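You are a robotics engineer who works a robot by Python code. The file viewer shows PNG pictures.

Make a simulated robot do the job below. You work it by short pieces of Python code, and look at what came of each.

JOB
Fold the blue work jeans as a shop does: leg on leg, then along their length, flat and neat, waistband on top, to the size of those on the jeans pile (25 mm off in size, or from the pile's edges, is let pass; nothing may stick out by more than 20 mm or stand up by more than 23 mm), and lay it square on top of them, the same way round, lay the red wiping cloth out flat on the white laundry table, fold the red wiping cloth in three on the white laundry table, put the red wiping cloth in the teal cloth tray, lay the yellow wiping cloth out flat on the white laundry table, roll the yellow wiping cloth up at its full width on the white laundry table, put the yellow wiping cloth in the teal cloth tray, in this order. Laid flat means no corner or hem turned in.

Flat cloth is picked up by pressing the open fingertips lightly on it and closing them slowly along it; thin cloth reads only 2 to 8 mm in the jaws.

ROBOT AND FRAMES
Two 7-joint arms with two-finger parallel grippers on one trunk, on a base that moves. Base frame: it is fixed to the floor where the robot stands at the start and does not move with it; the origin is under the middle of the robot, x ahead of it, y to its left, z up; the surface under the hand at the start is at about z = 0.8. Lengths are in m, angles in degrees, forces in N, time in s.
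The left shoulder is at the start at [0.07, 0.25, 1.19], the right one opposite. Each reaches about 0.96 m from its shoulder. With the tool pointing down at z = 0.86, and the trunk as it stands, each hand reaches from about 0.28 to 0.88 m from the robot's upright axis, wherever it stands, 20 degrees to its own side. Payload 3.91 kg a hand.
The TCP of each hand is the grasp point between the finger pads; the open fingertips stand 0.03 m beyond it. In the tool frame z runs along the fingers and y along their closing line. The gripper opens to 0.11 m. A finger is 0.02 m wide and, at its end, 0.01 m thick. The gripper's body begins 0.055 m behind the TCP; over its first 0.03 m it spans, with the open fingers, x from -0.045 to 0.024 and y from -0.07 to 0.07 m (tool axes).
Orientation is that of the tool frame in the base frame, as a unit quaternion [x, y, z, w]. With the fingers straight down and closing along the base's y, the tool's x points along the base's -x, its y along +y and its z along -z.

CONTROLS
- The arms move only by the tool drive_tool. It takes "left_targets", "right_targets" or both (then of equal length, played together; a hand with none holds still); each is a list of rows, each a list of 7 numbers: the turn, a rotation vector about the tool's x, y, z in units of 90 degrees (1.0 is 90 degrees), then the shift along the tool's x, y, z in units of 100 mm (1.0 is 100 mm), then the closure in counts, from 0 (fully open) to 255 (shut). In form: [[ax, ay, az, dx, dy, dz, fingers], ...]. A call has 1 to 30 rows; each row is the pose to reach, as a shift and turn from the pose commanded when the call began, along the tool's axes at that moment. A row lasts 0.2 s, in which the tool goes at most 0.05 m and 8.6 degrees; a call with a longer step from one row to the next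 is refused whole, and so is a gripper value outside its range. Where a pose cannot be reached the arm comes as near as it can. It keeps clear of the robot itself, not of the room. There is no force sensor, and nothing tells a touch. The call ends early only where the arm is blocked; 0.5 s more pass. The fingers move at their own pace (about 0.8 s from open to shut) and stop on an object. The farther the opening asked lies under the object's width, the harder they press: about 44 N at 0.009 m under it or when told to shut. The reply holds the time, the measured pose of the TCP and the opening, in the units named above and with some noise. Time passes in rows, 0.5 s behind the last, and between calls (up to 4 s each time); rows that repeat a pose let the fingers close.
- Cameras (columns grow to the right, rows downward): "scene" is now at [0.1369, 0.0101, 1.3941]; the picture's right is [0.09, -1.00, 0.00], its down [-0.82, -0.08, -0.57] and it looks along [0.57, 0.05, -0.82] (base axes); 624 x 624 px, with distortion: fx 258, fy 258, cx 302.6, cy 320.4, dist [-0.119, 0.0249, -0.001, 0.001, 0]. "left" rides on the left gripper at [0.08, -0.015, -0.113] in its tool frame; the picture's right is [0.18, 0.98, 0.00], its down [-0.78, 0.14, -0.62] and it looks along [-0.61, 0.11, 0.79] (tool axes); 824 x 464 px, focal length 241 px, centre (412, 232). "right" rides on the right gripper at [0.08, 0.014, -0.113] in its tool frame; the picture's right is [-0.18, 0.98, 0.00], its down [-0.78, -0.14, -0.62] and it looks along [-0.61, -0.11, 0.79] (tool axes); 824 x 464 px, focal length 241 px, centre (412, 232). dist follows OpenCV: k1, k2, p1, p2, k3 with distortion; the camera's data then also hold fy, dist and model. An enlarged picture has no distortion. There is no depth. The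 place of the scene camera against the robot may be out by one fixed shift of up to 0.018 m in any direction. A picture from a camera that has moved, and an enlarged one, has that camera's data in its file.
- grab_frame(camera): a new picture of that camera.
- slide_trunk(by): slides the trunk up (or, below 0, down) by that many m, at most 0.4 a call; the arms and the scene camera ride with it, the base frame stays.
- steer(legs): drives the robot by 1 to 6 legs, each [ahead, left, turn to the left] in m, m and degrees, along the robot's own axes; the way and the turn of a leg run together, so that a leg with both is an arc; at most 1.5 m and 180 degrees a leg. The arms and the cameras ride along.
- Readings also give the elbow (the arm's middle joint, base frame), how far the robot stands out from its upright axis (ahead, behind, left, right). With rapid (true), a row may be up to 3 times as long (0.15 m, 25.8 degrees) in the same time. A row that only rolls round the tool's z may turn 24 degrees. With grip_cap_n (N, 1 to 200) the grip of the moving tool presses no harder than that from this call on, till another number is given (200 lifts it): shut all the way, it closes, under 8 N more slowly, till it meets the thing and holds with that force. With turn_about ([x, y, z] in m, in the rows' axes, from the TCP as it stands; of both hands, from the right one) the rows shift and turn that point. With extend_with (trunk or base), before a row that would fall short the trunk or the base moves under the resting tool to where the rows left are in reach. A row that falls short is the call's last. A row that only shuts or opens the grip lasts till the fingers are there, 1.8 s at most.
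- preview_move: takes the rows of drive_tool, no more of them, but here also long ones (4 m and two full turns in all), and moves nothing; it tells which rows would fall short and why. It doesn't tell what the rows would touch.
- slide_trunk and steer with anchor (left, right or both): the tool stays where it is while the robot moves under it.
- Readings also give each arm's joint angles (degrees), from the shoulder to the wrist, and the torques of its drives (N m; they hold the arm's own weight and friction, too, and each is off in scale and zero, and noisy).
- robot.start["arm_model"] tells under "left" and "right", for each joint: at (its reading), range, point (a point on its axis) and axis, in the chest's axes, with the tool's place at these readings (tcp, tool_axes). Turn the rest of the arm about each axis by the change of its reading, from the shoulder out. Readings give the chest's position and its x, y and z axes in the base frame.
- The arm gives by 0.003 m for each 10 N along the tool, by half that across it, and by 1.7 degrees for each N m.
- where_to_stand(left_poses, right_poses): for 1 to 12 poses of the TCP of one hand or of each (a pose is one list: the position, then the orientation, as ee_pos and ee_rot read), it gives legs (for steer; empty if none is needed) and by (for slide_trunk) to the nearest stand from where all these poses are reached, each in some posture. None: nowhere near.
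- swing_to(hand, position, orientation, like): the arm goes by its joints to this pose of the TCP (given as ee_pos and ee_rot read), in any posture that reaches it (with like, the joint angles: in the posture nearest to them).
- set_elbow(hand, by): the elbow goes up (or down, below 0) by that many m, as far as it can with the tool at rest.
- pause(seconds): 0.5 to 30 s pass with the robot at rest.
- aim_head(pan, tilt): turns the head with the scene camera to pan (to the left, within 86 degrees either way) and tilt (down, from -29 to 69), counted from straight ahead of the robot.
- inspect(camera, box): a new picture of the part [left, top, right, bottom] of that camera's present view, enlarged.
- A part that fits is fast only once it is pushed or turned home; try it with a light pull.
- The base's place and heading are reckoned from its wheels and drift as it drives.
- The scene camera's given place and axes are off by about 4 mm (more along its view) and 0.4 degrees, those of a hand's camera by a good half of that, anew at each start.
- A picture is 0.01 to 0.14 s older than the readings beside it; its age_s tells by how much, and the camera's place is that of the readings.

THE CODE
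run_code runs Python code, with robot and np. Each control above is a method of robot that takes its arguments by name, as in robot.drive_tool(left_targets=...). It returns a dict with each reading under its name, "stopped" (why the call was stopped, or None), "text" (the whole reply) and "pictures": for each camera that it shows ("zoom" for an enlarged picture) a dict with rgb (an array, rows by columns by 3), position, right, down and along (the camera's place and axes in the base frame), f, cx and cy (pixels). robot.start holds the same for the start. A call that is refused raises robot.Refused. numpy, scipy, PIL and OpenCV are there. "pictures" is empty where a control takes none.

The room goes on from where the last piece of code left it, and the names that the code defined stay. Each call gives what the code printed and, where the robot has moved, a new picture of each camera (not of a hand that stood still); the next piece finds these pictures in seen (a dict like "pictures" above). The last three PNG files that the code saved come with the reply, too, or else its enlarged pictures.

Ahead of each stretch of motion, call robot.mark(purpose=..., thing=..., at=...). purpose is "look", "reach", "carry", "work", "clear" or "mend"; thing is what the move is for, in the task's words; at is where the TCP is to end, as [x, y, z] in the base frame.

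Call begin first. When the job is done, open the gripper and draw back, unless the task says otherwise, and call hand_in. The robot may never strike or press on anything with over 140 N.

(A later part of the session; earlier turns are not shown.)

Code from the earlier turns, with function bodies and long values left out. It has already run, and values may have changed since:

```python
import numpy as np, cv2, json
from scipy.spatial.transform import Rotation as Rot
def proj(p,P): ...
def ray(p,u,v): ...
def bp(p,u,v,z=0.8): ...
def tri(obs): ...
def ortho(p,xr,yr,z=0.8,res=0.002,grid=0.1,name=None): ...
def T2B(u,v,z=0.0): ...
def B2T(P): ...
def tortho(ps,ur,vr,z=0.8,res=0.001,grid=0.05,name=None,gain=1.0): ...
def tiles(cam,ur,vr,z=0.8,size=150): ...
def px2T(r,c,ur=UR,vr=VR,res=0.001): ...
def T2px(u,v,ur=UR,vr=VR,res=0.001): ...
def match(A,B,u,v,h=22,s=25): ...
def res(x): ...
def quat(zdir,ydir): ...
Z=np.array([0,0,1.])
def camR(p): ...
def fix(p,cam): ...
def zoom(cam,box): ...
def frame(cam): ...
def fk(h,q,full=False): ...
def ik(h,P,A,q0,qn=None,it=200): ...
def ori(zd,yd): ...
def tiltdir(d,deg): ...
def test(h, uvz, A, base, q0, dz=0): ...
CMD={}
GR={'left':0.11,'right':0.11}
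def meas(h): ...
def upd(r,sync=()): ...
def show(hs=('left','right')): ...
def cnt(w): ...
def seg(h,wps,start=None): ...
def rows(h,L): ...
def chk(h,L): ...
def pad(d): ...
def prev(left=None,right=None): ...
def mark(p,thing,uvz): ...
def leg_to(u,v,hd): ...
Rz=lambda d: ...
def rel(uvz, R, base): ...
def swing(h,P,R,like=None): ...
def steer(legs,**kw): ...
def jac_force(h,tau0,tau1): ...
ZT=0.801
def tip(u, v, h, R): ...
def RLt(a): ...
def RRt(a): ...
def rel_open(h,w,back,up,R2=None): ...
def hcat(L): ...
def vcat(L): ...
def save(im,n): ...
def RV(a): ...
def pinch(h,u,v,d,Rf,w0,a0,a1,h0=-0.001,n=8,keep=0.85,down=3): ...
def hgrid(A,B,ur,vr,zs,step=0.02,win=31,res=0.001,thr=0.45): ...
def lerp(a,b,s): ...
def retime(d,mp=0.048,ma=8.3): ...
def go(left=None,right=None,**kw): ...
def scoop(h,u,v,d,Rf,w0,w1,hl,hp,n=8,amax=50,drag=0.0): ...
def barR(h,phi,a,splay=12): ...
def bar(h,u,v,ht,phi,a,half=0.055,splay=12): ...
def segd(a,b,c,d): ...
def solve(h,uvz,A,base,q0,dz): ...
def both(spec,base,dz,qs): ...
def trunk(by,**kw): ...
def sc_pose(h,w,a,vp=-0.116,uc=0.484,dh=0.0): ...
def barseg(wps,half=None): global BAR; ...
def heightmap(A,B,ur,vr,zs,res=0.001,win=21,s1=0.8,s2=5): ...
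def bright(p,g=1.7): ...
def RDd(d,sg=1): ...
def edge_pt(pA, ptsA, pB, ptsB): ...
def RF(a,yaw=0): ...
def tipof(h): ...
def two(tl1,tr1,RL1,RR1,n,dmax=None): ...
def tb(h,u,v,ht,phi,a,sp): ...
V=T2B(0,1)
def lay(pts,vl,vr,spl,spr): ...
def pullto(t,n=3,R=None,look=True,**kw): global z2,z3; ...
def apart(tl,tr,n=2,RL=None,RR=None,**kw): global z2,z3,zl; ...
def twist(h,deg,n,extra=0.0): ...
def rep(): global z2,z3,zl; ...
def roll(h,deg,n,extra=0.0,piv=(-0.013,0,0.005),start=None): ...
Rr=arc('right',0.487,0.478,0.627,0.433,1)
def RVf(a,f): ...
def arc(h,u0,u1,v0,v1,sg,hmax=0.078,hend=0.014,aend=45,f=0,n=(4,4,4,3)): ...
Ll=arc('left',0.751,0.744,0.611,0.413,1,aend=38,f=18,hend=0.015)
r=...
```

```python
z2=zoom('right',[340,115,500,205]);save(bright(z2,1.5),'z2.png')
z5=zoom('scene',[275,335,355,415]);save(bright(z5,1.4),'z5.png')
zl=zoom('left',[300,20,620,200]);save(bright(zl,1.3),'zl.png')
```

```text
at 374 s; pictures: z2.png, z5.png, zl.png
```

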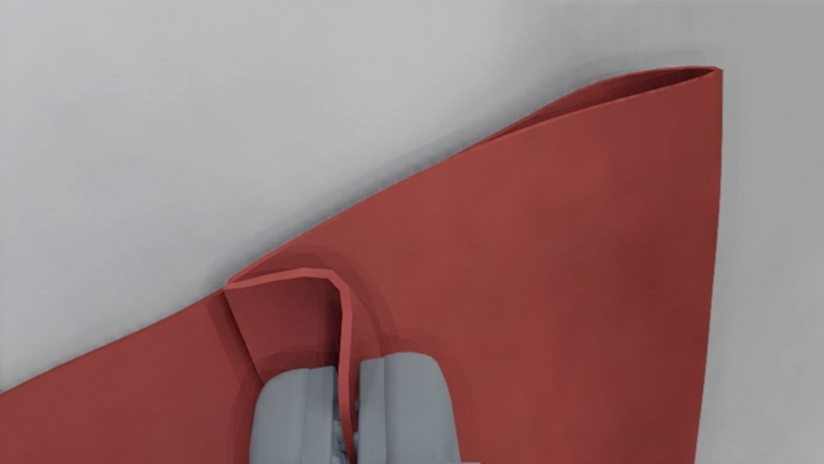

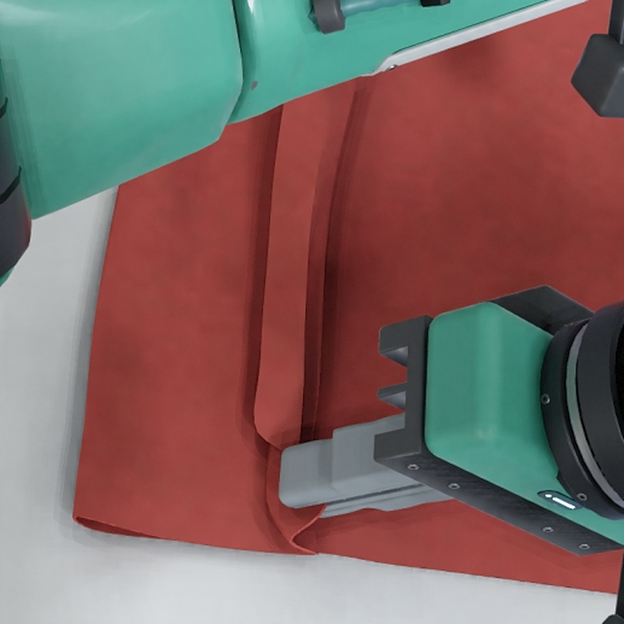

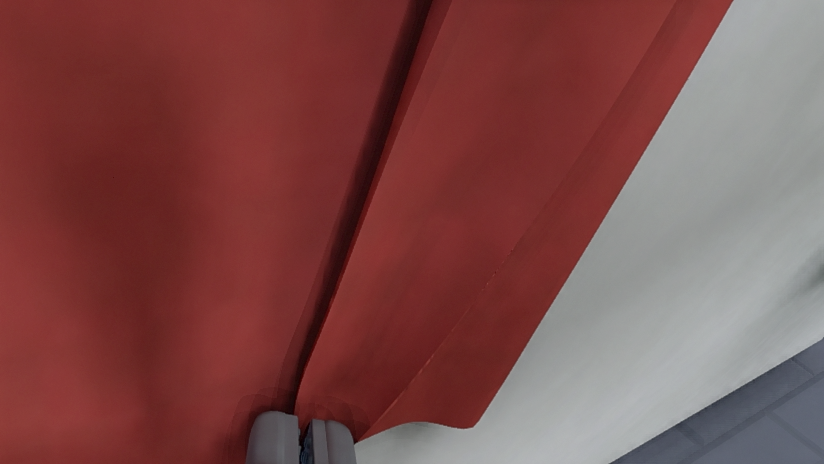

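```python
def openlow(h,w,n=3,sgn=1):
    P,R=CMD[h];y=R[:,1]*np.sign(R[2,1]);return seg(h,[(n,B2T(P+y*(w-0.002)/2),None,w)])
Rr=seg('right',[(2,tip(0.477,0.41,0.024,RV(50)),RV(50),None),(2,tip(0.476,0.388,0.016,RV(52)),RV(52),None)])
Ll=openlow('left',0.022,3);P,R,_=Ll[-1]
Ll+=seg('left',[(2,B2T(P-0.035*R[:,2]+0.012*Z),None,None),(5,tip(0.70,0.50,0.13,RVf(10,8)),RVf(10,8),0.03)],start=Ll[-1])
r=prev(Ll,Rr)
if 'every row' in r['text']:
    mark('work','red wiping cloth',B2T(Rr[-1][0]))
    r=go(Ll,Rr)
    A=tiles('scene',(0.4,0.9),(0.0,0.75),size=150)
    tortho(A,(0.4,0.9),(0.0,0.75),ZT+0.002,0.001,0.05,'o.png',gain=1.2)
    z2=zoom('right',[340,115,560,239]);save(bright(z2,1.5),'z2.png')
```

```text
{'left': (np.float64(0.0435), np.float64(5.9)), 'right': (np.float64(0.0141), np.float64(2.5))} 10
every row is in reach
t 376.6 stopped None base [0.1441, 0.4292, -6.1] chest z 1.3368
left uvz [0.697  0.4932 0.9594] err mm [ 1.2 -1.6 -0.9] rot err 0.3 w 0.0299 q [44.3, 11.1, -54.7, 88.3, 29.2, -108.8, 50.9] tau [22.82, -1.49, 5.69, 6.09, -0.5, -0.04, 0.09]
right uvz [0.4761 0.3628 0.8343] err mm [ 0.1 -1.6 -1.2] rot err 0.2 w 0.0019 q [26.1, 46.6, -73.8, 107.0, 83.4, -31.7, 32.5] tau [11.13, 8.45, 5.61, 5.38, 0.04, 0.22, -0.1]
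at 377 s; pictures: scene, right, left, o.png, z2.png
```

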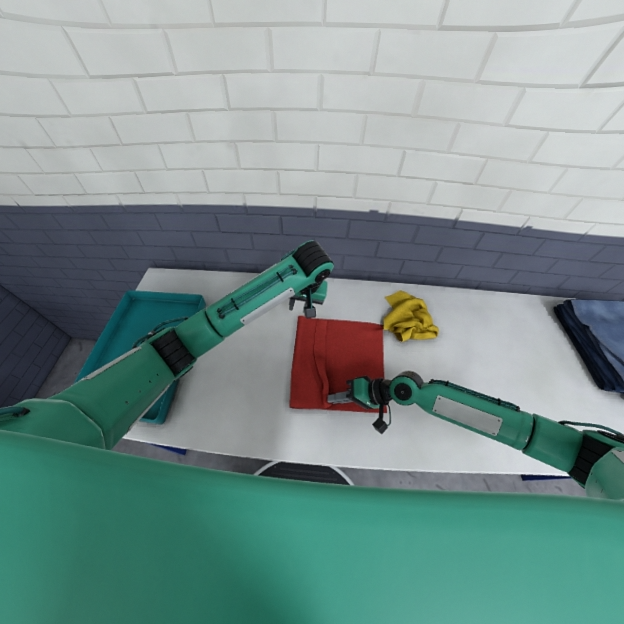

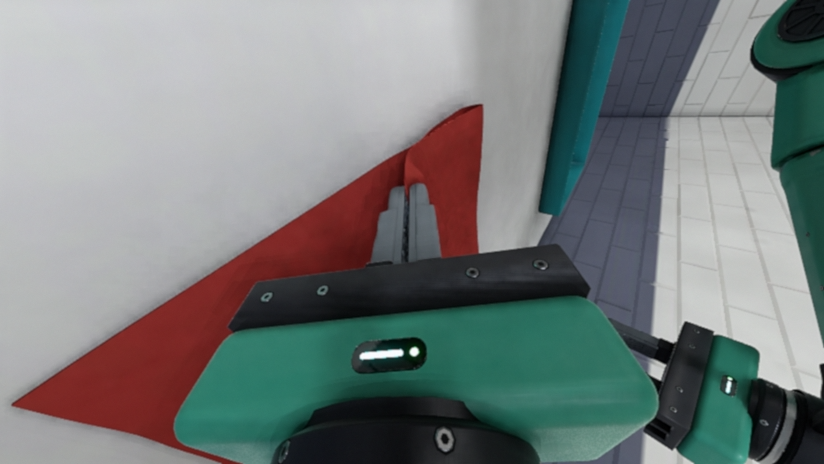

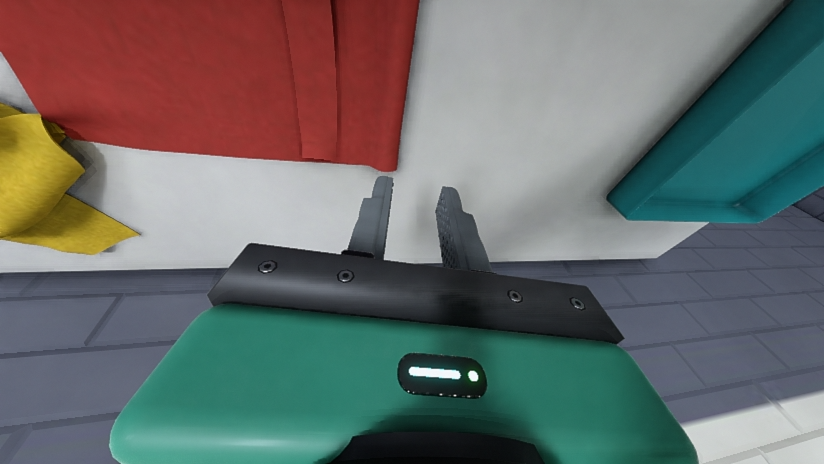

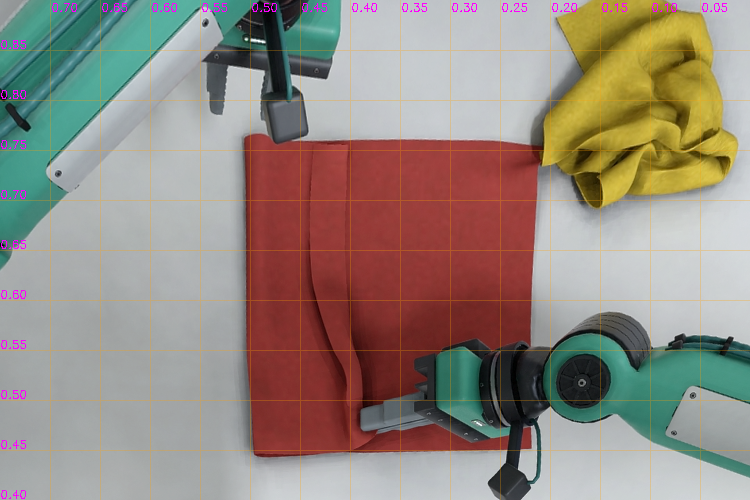

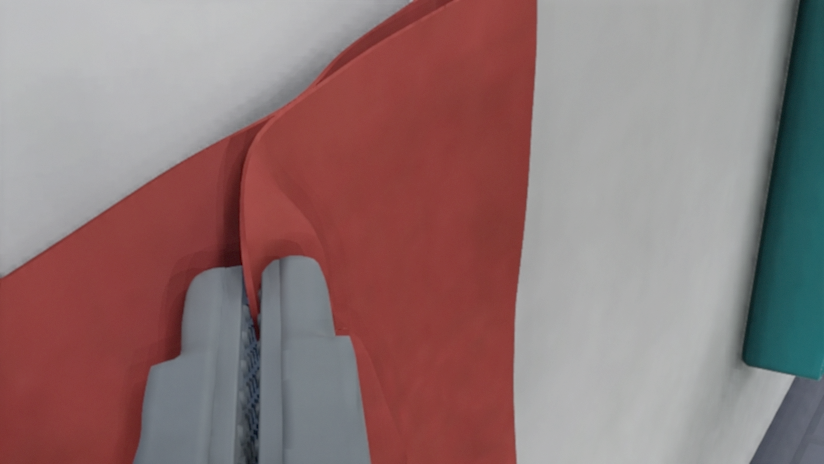

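```python
RP=barR('left',0,12,22)
mark('mend','red wiping cloth',tip(0.775,0.378,0.012,RP))
Ll=seg('left',[(8,tip(0.55,0.46,0.04,RP),RP,0.0),(2,tip(0.545,0.438,0.0105,RP),RP,0.0),(3,tip(0.56,0.393,0.0105,RP),RP,0.0),(5,tip(0.67,0.386,0.0105,RP),RP,0.0),(4,tip(0.752,0.378,0.0105,RP),RP,0.0),(2,tip(0.76,0.36,0.035,RP),RP,0.0),(2,tip(0.74,0.40,0.10,RP),RP,0.0)])
r=prev(Ll)
if 'every row' in r['text']:
    r=go(Ll)
    A=tiles('scene',(0.4,0.9),(0.0,0.75),size=150)
    tortho(A,(0.4,0.9),(0.0,0.75),ZT+0.002,0.001,0.05,'o.png',gain=1.2)
```

```text
{'left': (np.float64(0.0502), np.float64(11.7))} 26
every row is in reach
t 383.9 stopped None base [0.1441, 0.4292, -6.1] chest z 1.3358
left uvz [0.7341 0.412  0.9279] err mm [-0.1  0.8 -0.3] rot err 0.3 w 0.0001 q [54.2, 17.0, -71.7, 81.0, 57.4, -65.3, -34.5] tau [24.66, -0.79, 8.59, 5.3, -0.13, 0.51, 0.07]
at 384 s; pictures: scene, left, o.png
```

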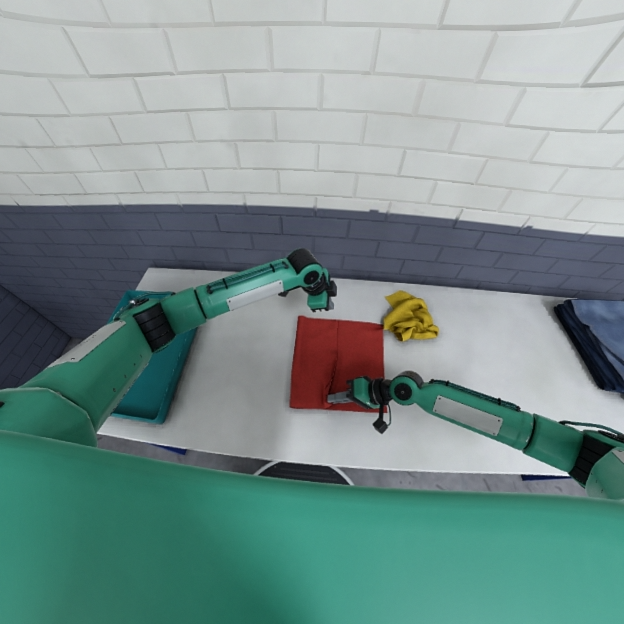

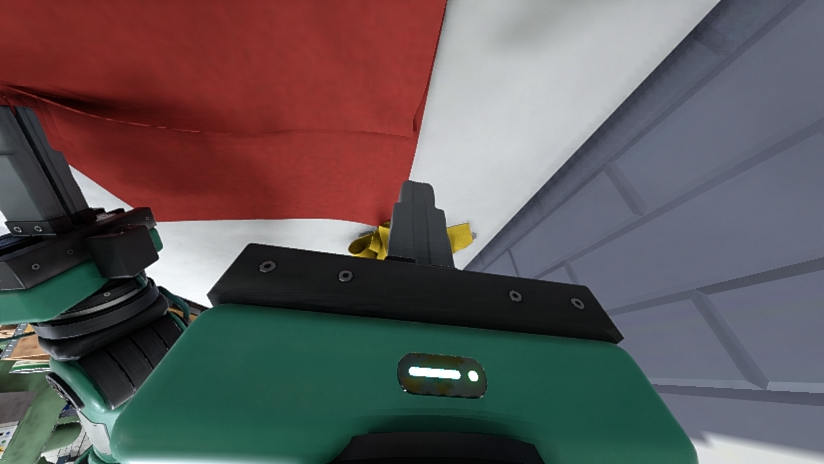

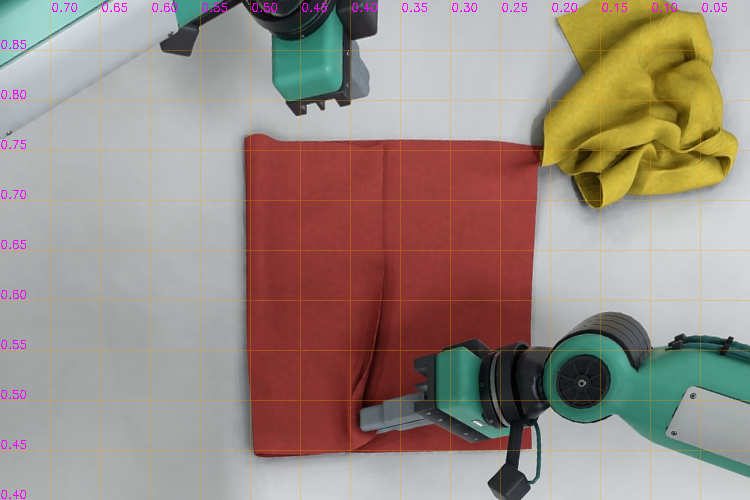

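```python
RR5=barR('right',0,0,10)
Rr=openlow('right',0.012,2);P,R,_=Rr[-1]
Rr+=seg('right',[(3,B2T(P-0.035*V+0.002*Z),None,None),(2,B2T(P-0.07*V+0.05*Z),None,None),(11,tip(0.735,0.165,0.09,RR5),RR5,0.05)],start=Rr[-1])
Ll=seg('left',[(8,tip(0.66,0.50,0.15,RP),None,None),(12,tip(0.478,0.243,0.07,RV(0)),RV(0),0.041)])
r=prev(Ll,Rr)
if 'every row' in r['text']:
    mark('reach','red wiping cloth',B2T(Rr[-1][0]))
    r=go(Ll,Rr)
    BL=tiles('left',(0.42,0.62),(0.17,0.45),size=260);BR=tiles('right',(0.65,0.85),(0.03,0.31),size=260)
    save(vcat([tortho(BR,(0.65,0.85),(0.03,0.31),ZT+0.015,0.0004,0.02,gain=1.4),tortho(BL,(0.42,0.62),(0.17,0.45),ZT+0.002,0.0004,0.02,gain=1.3)]),'o2.png')
    z2=zoom('right',[280,40,560,198]);save(bright(z2,1.4),'z2.png')
```

```text
{'left': (np.float64(0.047), np.float64(7.9)), 'right': (np.float64(0.0429), np.float64(8.9))} 20
every row is in reach
t 388.6 stopped None base [0.1441, 0.4292, -6.1] chest z 1.3351
left uvz [0.4766 0.2416 0.8995] err mm [-1.4 -1.4 -1.5] rot err 0.6 w 0.0411 q [32.7, -11.4, -70.9, 85.0, 28.3, -105.4, 77.0] tau [14.87, -11.73, 4.23, 7.87, -0.16, 0.13, 0.03]
right uvz [0.7367 0.1593 0.9192] err mm [ 1.7 -0.5 -1.3] rot err 0.3 w 0.0494 q [58.1, 43.4, -73.9, 80.9, 76.6, -74.3, -55.4] tau [23.19, 5.6, 8.99, 1.42, -0.22, -0.12, -0.11]
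at 389 s; pictures: scene, right, left, o2.png, z2.png
```

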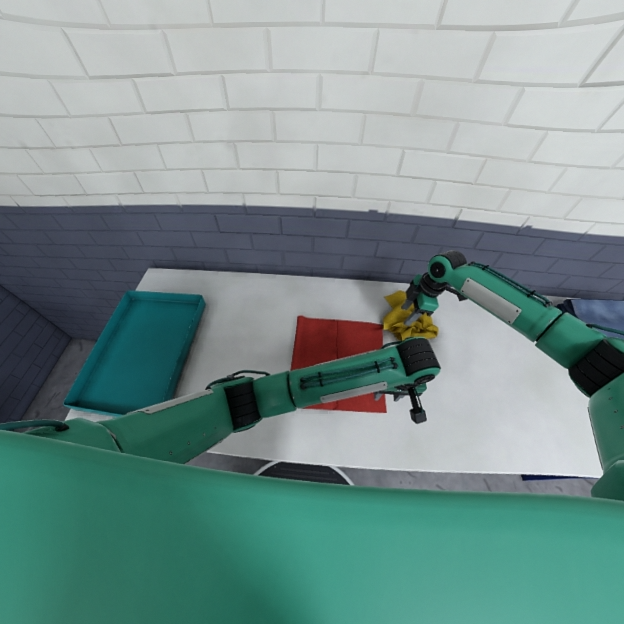

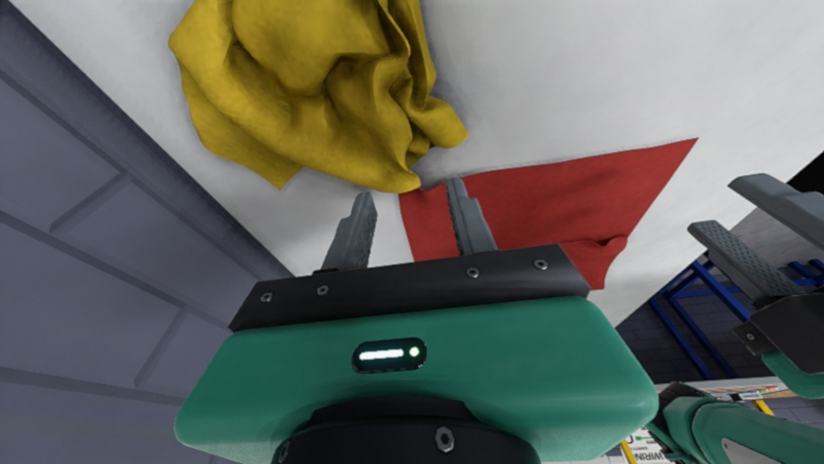

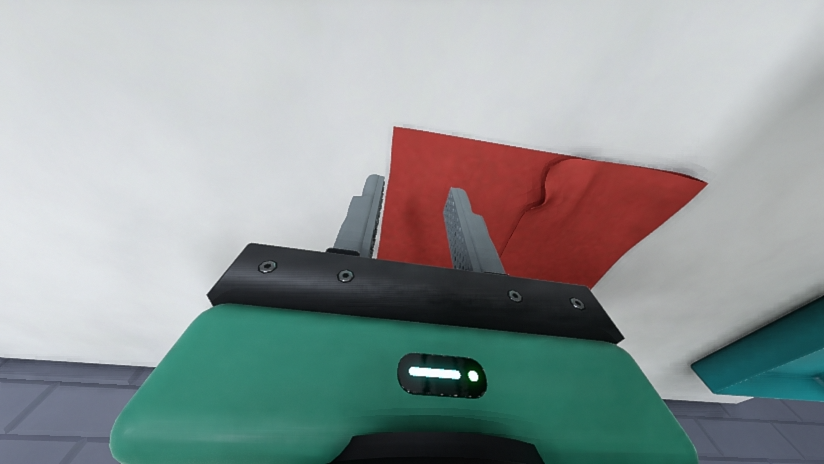

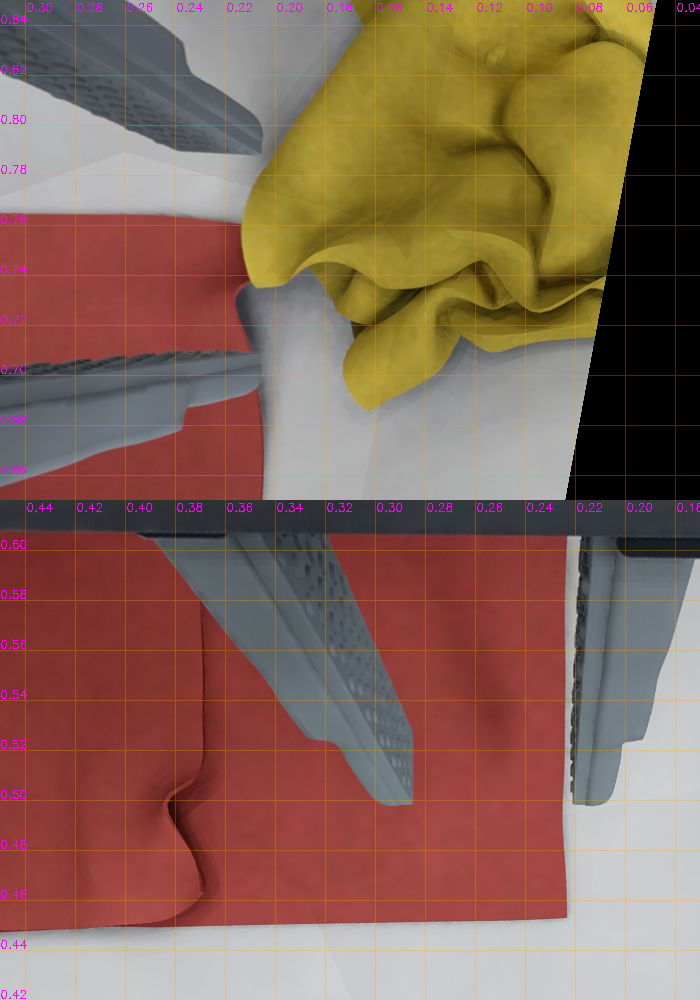

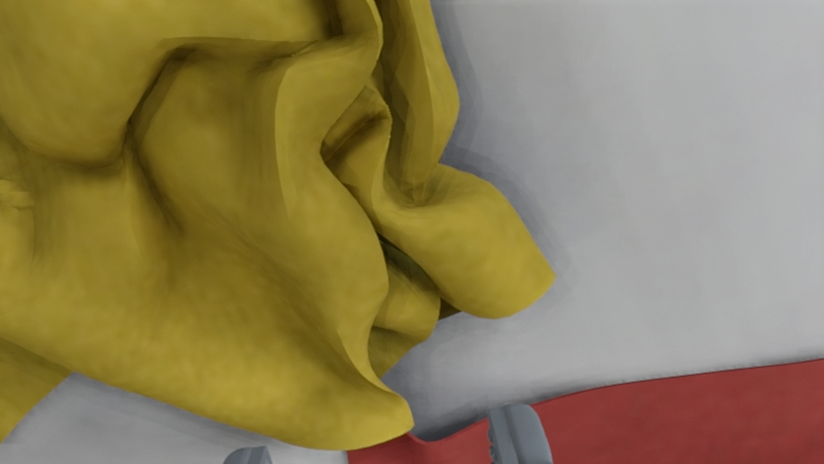

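```python
A=tiles('scene',(0.68,0.85),(0.08,0.25),size=80)
hgrid(A,BR,(0.68,0.84),(0.10,0.24),np.arange(ZT-0.002,ZT+0.06,0.002),step=0.01,win=25)
z5=zoom('scene',[370,285,430,345]);save(bright(z5,1.3),'z5.png')
```

```text
u\v   0.23  0.22  0.21  0.20  0.20  0.18  0.17  0.16  0.15  0.14  0.14  0.12  0.11  0.10
0.83     0     0     .     2     8     .     .     .     .    38    38     .     .     .
0.82     .     .     .     .    12     .     .    26     .     .     .     .     .     .
0.81     .     .     .     .    18    18    22    24    22     .     .     .     .     .
0.80     .     .     .     .     .    22    24    22     .     .     .    24    26     .
0.79     .     .     .    10     .    22    28    28     .     .    18    26    26    42
0.78     .     .     6     8    12    22    26    32    38     .     .     .     .     .
0.77    16     6     6     8    14    20    22    30    10    12     .     .     .    48
0.77     .     .     .     .     .     .     .    18     .    52     .     .     .    52
0.76     .     .    18    18    20     .     .    14    22    26    26    18     .     .
0.74     .    18    16    16    18     .     .    14     .    26    24    18     .     .
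0.73     .    14    14     .     .     .    14     .    52     .     .     .     .     .
0.72     .     .     .     .     .     .    12     .     .     .     .     .     .    18
0.71     .     .     .     2    -2     .     .     .     .     .     .     .     .    20
0.70     .     .     2     2     2     .     .     .     .     .     .    56    40    40
0.69     .     0     0     0     8     8     .     .     .     .     .     .     .    36
0.68     .     0     0     0     .     .     .    -2     .     .     .     .    52    52
at 389 s; pictures: z5.png
```

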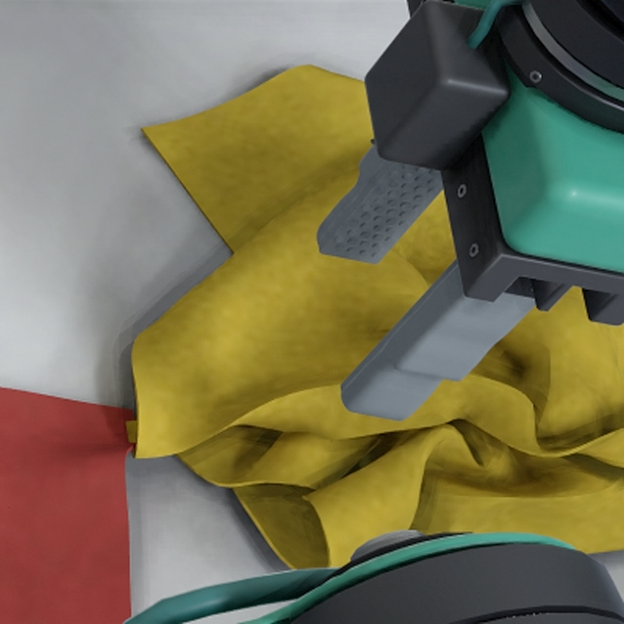

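```python
def chain(h,L,fn):
    c,g=CMD[h],GR[h];CMD[h]=L[-1][:2];GR[h]=L[-1][2]
    try: return L+fn()
    finally: CMD[h]=c;GR[h]=g
R0=RV(0)
Ll=seg('left',[(4,tip(0.495,0.405,0.035,R0),R0,0.03),(2,tip(0.497,0.416,0.003,R0),R0,0.03),(4,tip(0.497,0.401,0.003,R0),R0,0.06),(2,tip(0.495,0.39,0.035,R0),R0,0.055),(4,tip(0.476,0.251,0.02,R0),R0,0.041)])
Ll=chain('left',Ll,lambda:pinch('left',0.476,0.251,(0,1),RV,0.041,0,0,h0=-0.002,n=9,keep=0.9,down=2))
Ll+=seg('left',[(2,tip(0.476,0.268,0.02,R0),None,None)],start=Ll[-1])
Rr=seg('right',[(3,tip(0.763,0.173,0.045,RR5),RR5,0.06),(2,tip(0.763,0.174,0.012,RR5),RR5,0.06),(6,tip(0.752,0.174,0.012,RR5),RR5,0.0),(1,None,None,0.0),(2,tip(0.745,0.185,0.035,RR5),RR5,0.0)])
r=prev(Ll,Rr)
if 'every row' in r['text']:
    mark('reach','red wiping cloth',B2T(Ll[-1][0]))
    r=go(Ll,Rr)
    z5=zoom('scene',[350,285,430,365]);save(bright(z5,1.3),'z5.png')
    zl=zoom('left',[340,100,640,269]);save(bright(zl,1.3),'zl.png')
```

```text
{'left': (np.float64(0.0601), np.float64(0.0)), 'right': (np.float64(0.0205), np.float64(0.0))} 30
every row is in reach
t 396.5 stopped None base [0.1441, 0.4292, -6.1] chest z 1.3355
left uvz [0.4763 0.2666 0.8527] err mm [ 0.3 -1.4  1.7] rot err 0.3 w 0.0 q [30.0, -7.4, -72.1, 84.1, 26.6, -99.9, 74.9] tau [14.96, -10.45, 3.9, 7.18, -0.14, 0.01, 0.13]
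right uvz [0.7453 0.18   0.8647] err mm [ 0.3  0.2 -0.8] rot err 0.2 w 0.0023 q [55.3, 38.1, -75.0, 73.4, 74.8, -70.0, -57.7] tau [23.22, 5.96, 8.02, 1.79, -0.17, -0.22, -0.17]
at 397 s; pictures: scene, right, left, z5.png, zl.png
```

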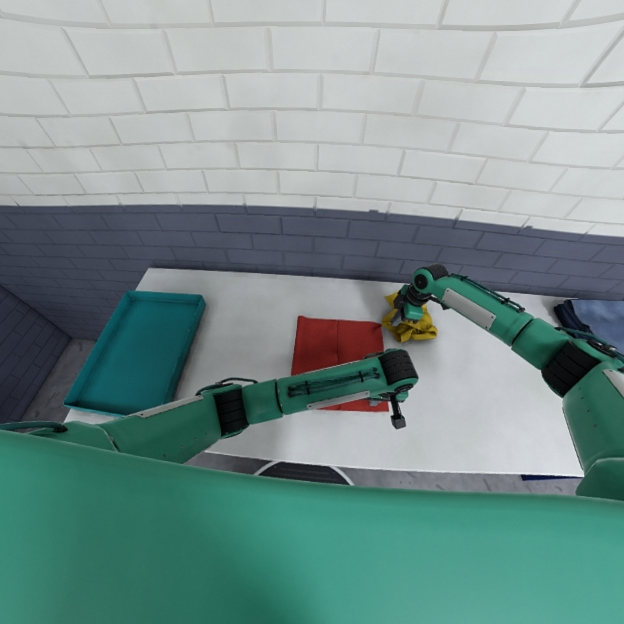

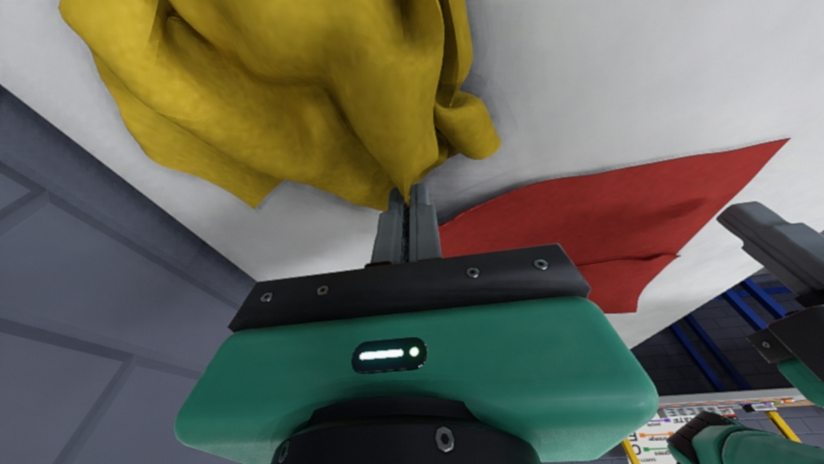

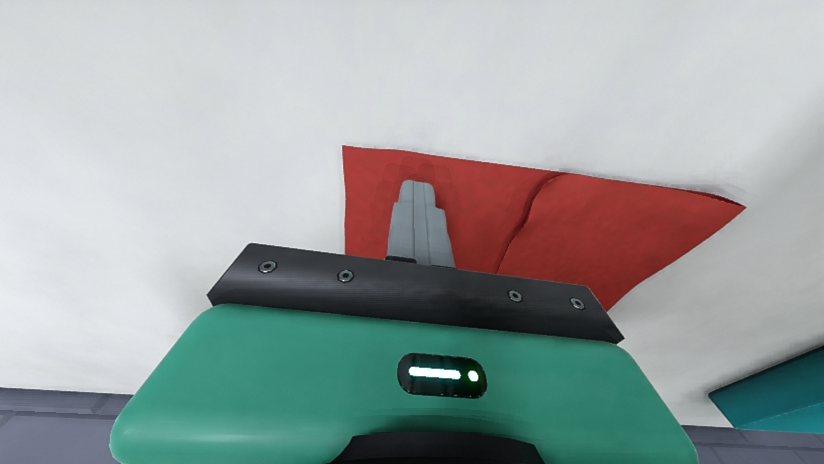

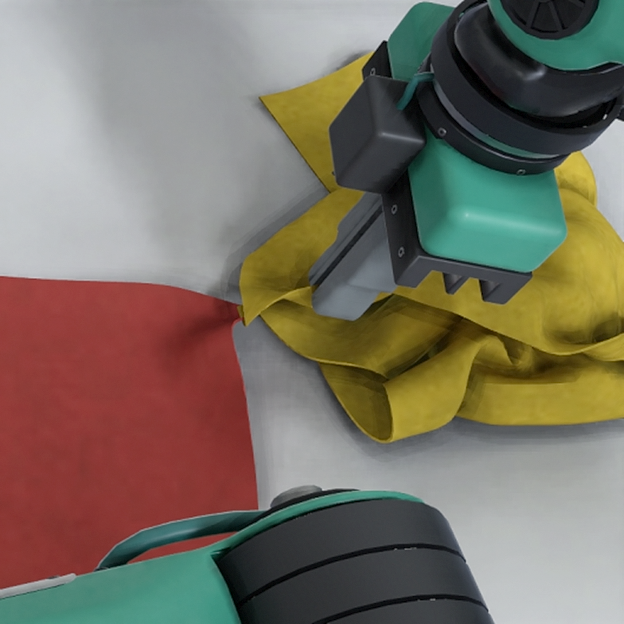

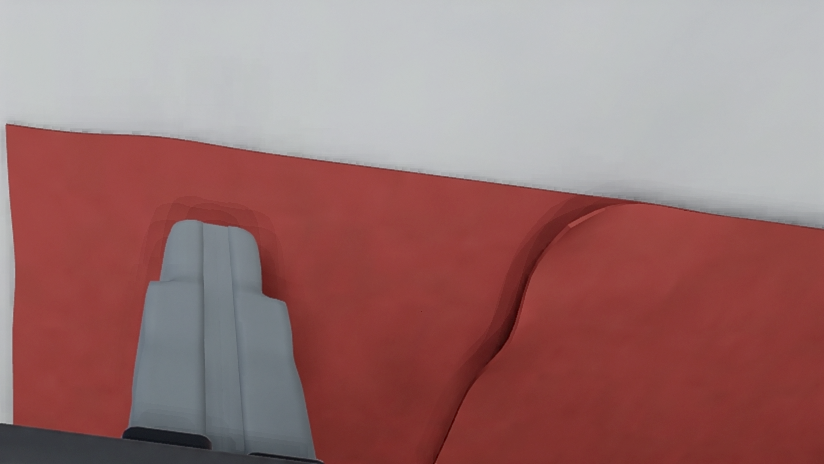

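```python
for q in[(7,125),(14,290),(13,420),(500,186)]: print(q,B2T(bp(zl,*q,ZT+0.002)).round(4))
ve=B2T(bp(zl,14,290,ZT+0.002))[1];vc=ve+0.008+0.031
mark('mend','red wiping cloth',tip(0.477,vc+0.025,0.02,R0))
Ll=seg('left',[(3,tip(0.477,vc,0.014,R0),None,0.062)])
Ll=chain('left',Ll,lambda:pinch('left',0.477,vc,(0,1),RV,0.062,0,0,h0=-0.004,n=11,keep=0.9,down=2))
Ll+=seg('left',[(2,tip(0.477,vc+0.025,0.02,R0),None,None)],start=Ll[-1])
r=prev(Ll)
if 'every row' in r['text']:
    r=go(Ll)
    zl=zoom('left',[300,100,560,246]);save(bright(zl,1.3),'zl.png')
print(ve,vc)
```

```text
(7, 125) [0.4577 0.2182 0.803 ]
(14, 290) [0.5045 0.2203 0.803 ]
(13, 420) [0.5555 0.2204 0.803 ]
(500, 186) [0.4514 0.3427 0.803 ]
{'left': (np.float64(0.012), 0)} 19
every row is in reach
t 400.7 stopped None base [0.1441, 0.4293, -6.1] chest z 1.3352
left uvz [0.4764 0.2837 0.8516] err mm [-0.6 -0.6  0.6] rot err 0.3 w 0.0026 q [29.8, -4.8, -72.1, 87.1, 27.1, -100.0, 74.9] tau [15.07, -10.53, 4.18, 7.8, -0.16, 0.02, 0.11]
0.22028287438453586 0.2592828743845359
at 401 s; pictures: scene, left, zl.png
```

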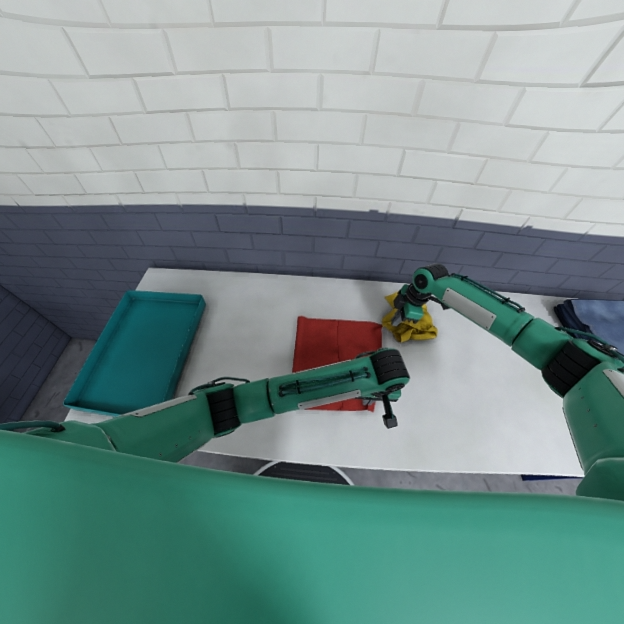

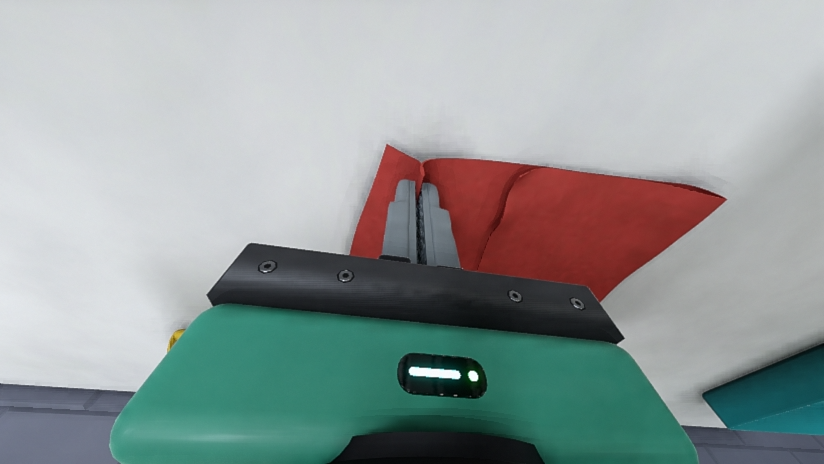

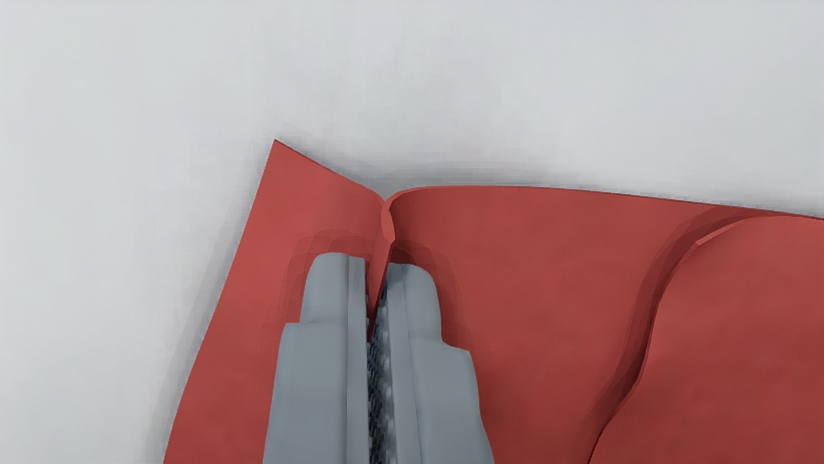

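```python
Ll=arc('left',0.477,0.474,0.284,0.432,-1,hmax=0.058,hend=0.018,aend=52,n=(5,5,5,3))
RRe=barR('right',0,8,12)
Rr=seg('right',[(3,tip(0.748,0.215,0.09,RR5),RR5,None),(3,tip(0.75,0.285,0.13,RR5),RR5,None),(4,tip(0.75,0.40,0.138,RRe),RRe,None),(5,tip(0.748,0.505,0.085,RRe),RRe,None),(3,tip(0.745,0.533,0.028,RRe),RRe,None)])
r=prev(Ll,Rr)
if 'every row' in r['text']:
    mark('work','red wiping cloth',B2T(Rr[-1][0]))
    r=go(Ll,Rr)
    A=tiles('scene',(0.4,0.9),(0.0,0.75),size=150)
    tortho(A,(0.4,0.9),(0.0,0.75),ZT+0.002,0.001,0.05,'o.png',gain=1.2)
```

```text
{'left': (np.float64(0.0155), np.float64(5.4)), 'right': (np.float64(0.0301), np.float64(2.1))} 18
every row is in reach
t 405.5 stopped None base [0.1441, 0.4292, -6.1] chest z 1.3357
left uvz [0.4761 0.4551 0.8377] err mm [ 2.1 -0.5  0.2] rot err 0.2 w 0.0026 q [9.2, 31.6, -51.0, 106.3, 66.7, -49.5, 35.3] tau [9.96, 5.55, 4.14, 8.76, 0.22, 0.55, 0.1]
right uvz [0.7427 0.5259 0.8574] err mm [ 1.8 -0.8 -0.7] rot err 0.1 w 0.0023 q [57.5, 3.2, -82.1, 60.6, 58.2, -64.5, -32.4] tau [25.06, -2.35, 6.74, 3.63, -0.32, 0.08, -0.18]
at 406 s; pictures: scene, right, left, o.png
```

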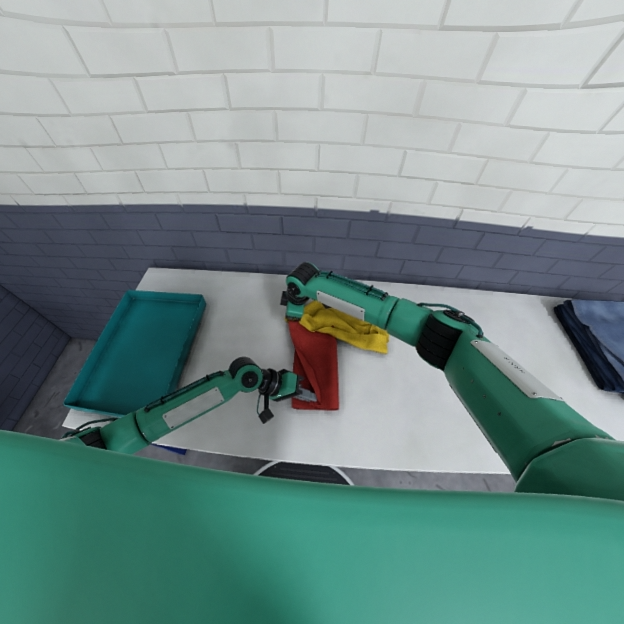

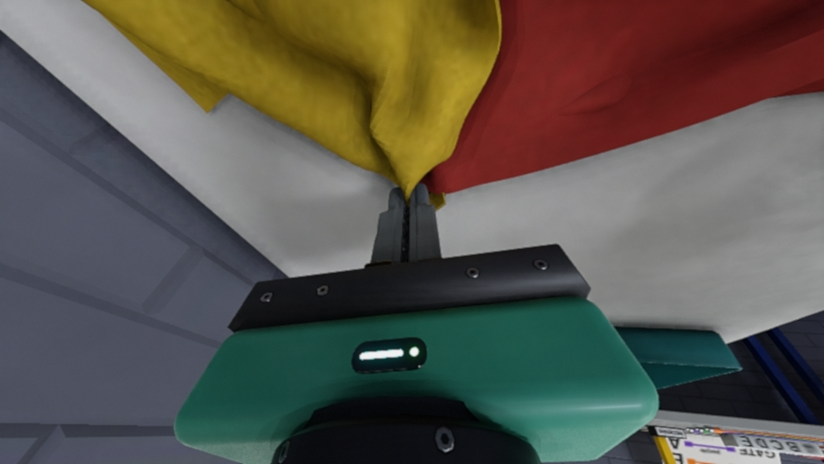

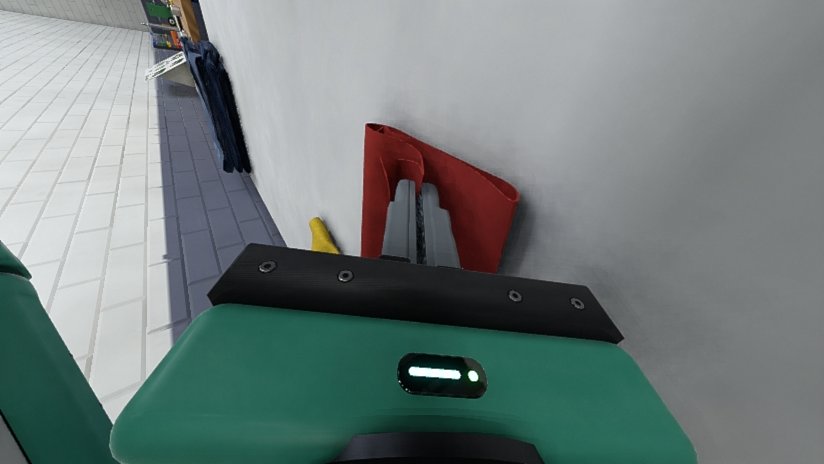

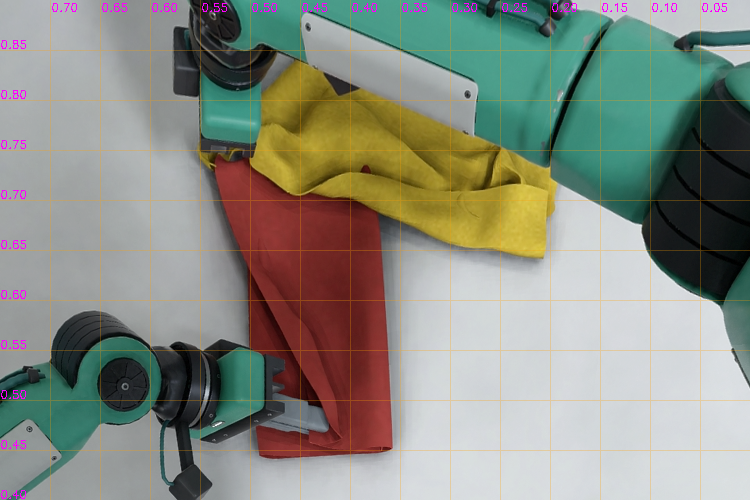

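```python
RQ=barR('left',0,8,0)
Ll=openlow('left',0.018,3);P,R,_=Ll[-1]
Ll+=seg('left',[(2,B2T(P-0.04*R[:,2]+0.012*Z),None,None),(9,tip(0.575,0.445,0.07,RQ),RQ,0.0)],start=Ll[-1])
Rr=seg('right',[(2,tip(0.748,0.52,0.06,RRe),None,None),(3,tip(0.752,0.485,0.07,RRe),None,None),(3,tip(0.75,0.493,0.034,RRe),None,None)])
r=prev(Ll,Rr)
if 'every row' in r['text']:
    mark('work','red wiping cloth',B2T(Ll[-1][0]))
    r=go(Ll,Rr)
    B=tiles('left',(0.42,0.8),(0.3,0.6),size=300)
    tortho(B,(0.42,0.8),(0.3,0.6),ZT+0.008,0.0006,0.02,'o2.png',gain=1.3)
    z5=zoom('scene',[265,300,385,420]);save(bright(z5,1.3),'z5.png')
```

```text
{'left': (np.float64(0.0304), np.float64(11.6)), 'right': (np.float64(0.0206), np.float64(0.0))} 14
every row is in reach
t 409.8 stopped None base [0.1441, 0.4292, -6.1] chest z 1.336
left uvz [0.5715 0.4432 0.9001] err mm [ 0.7 -1.8 -0.6] rot err 0.1 w 0.0 q [49.6, 19.4, -81.9, 102.9, 43.7, -90.7, -10.1] tau [19.33, -0.44, 7.97, 6.0, -0.27, 0.01, 0.07]
right uvz [0.7471 0.4864 0.8646] err mm [ 1.2 -0.4  0.5] rot err 0.3 w 0.0023 q [57.8, 8.5, -81.7, 65.3, 59.2, -65.0, -33.4] tau [24.9, -1.57, 7.07, 2.84, -0.29, -0.05, -0.08]
at 410 s; pictures: scene, right, left, o2.png, z5.png
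```

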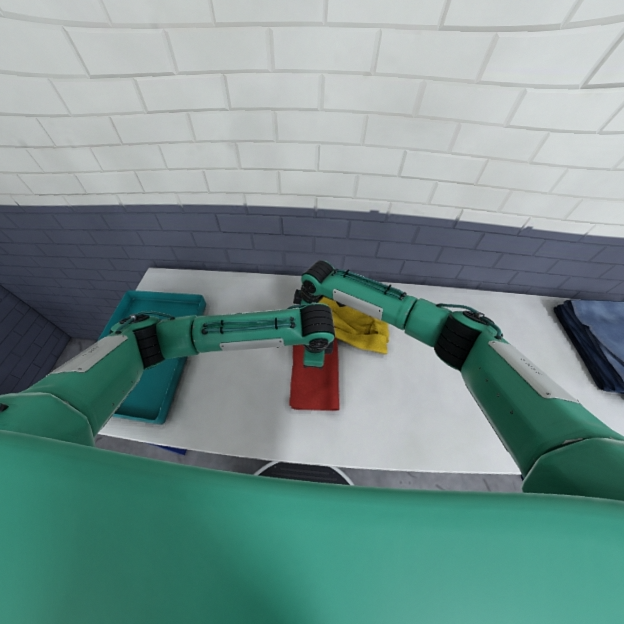

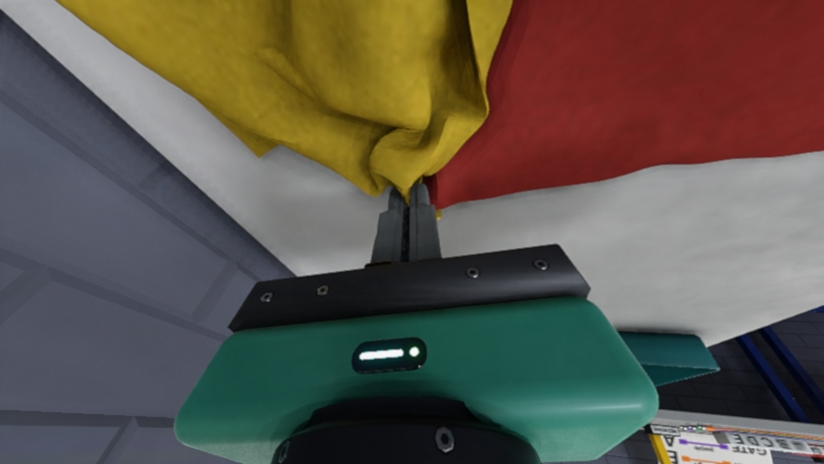

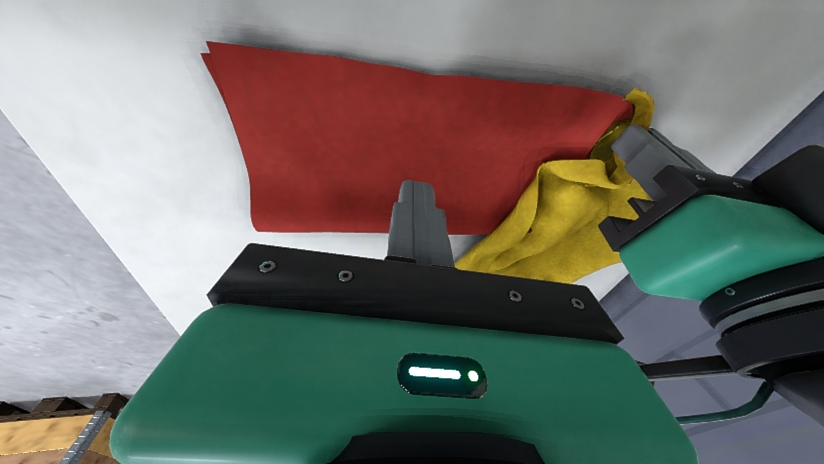

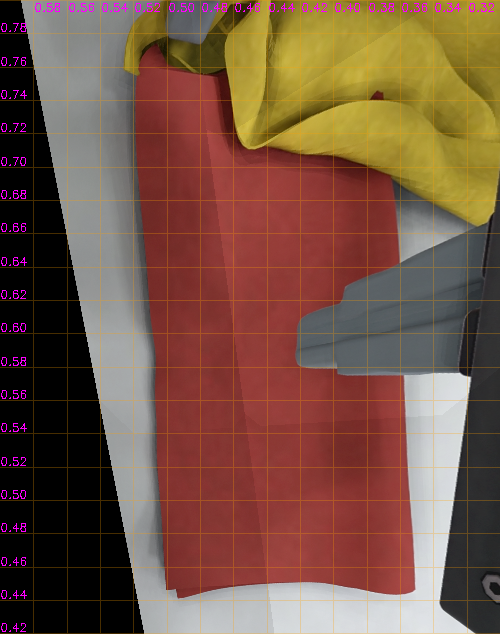

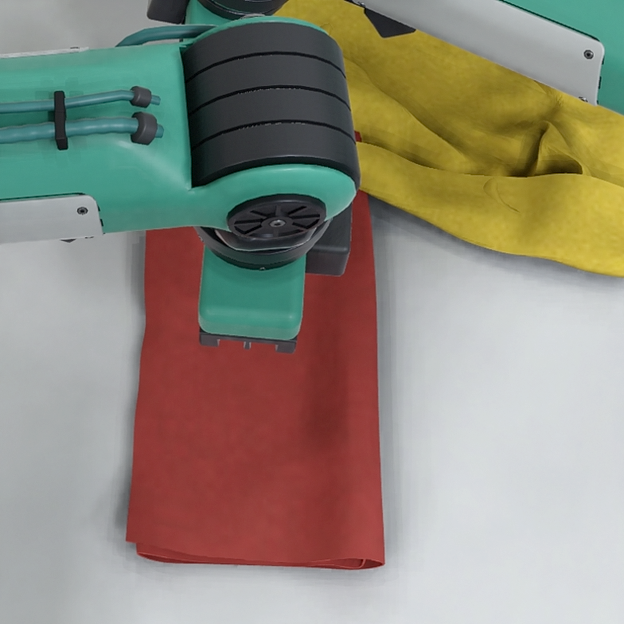

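```python
mark('clear','red wiping cloth',tip(0.48,0.49,0.10,RV(0)))
Rr=seg('right',[(2,None,None,0.03),(2,tip(0.75,0.485,0.10,RRe),None,None),(5,tip(0.68,0.31,0.15,barR('right',-35,4,6)),barR('right',-35,4,6),0.04),(5,tip(0.53,0.36,0.14,barR('right',-75,0,0)),barR('right',-75,0,0),0.045),(4,tip(0.48,0.485,0.10,RV(0)),RV(0),0.045)])
Ll=seg('left',[(6,tip(0.60,0.63,0.13,barR('left',40,4,0)),barR('left',40,4,0),0.03),(5,tip(0.69,0.62,0.12,barR('left',75,0,0)),barR('left',75,0,0),0.045),(4,tip(0.745,0.53,0.10,RV(0)),RV(0),0.045)])
print(np.round(barR('left',90,0,0)-RV(0),2).max(),np.round(barR('right',-90,0,0)-RV(0),2).max())
r=prev(Ll,Rr)
if 'every row' in r['text']:
    r=go(Ll,Rr)
    BL=tiles('left',(0.62,0.86),(0.33,0.61),size=260);BR=tiles('right',(0.42,0.62),(0.33,0.61),size=260)
    save(vcat([tortho(BL,(0.62,0.86),(0.33,0.61),ZT+0.008,0.0004,0.02,gain=1.3),tortho(BR,(0.42,0.62),(0.33,0.61),ZT+0.006,0.0004,0.02,gain=1.4)]),'o2.png')
    zl=zoom('left',[270,100,470,212]);save(bright(zl,1.3),'zl.png')
```

```text
0.0 0.0
{'left': (np.float64(0.0498), np.float64(7.0)), 'right': (np.float64(0.0525), np.float64(8.2))} 18
every row is in reach
t 414.4 stopped None base [0.1441, 0.4292, -6.1] chest z 1.3343
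left uvz [0.7455 0.5286 0.9307] err mm [ 0.5 -1.4 -0.3] rot err 0.4 w 0.0453 q [52.0, 16.7, -60.2, 75.7, 50.6, -94.9, 47.2] tau [24.41, 0.73, 7.21, 5.49, -0.2, 0.11, 0.05]
right uvz [0.4811 0.4863 0.9321] err mm [1.1 1.3 1.1] rot err 0.1 w 0.0445 q [43.6, 12.5, -78.2, 109.7, 46.2, -103.2, 87.0] tau [16.67, -1.5, 6.59, 4.24, -0.15, -0.12, -0.28]
at 414 s; pictures: scene, right, left, o2.png, zl.png
```

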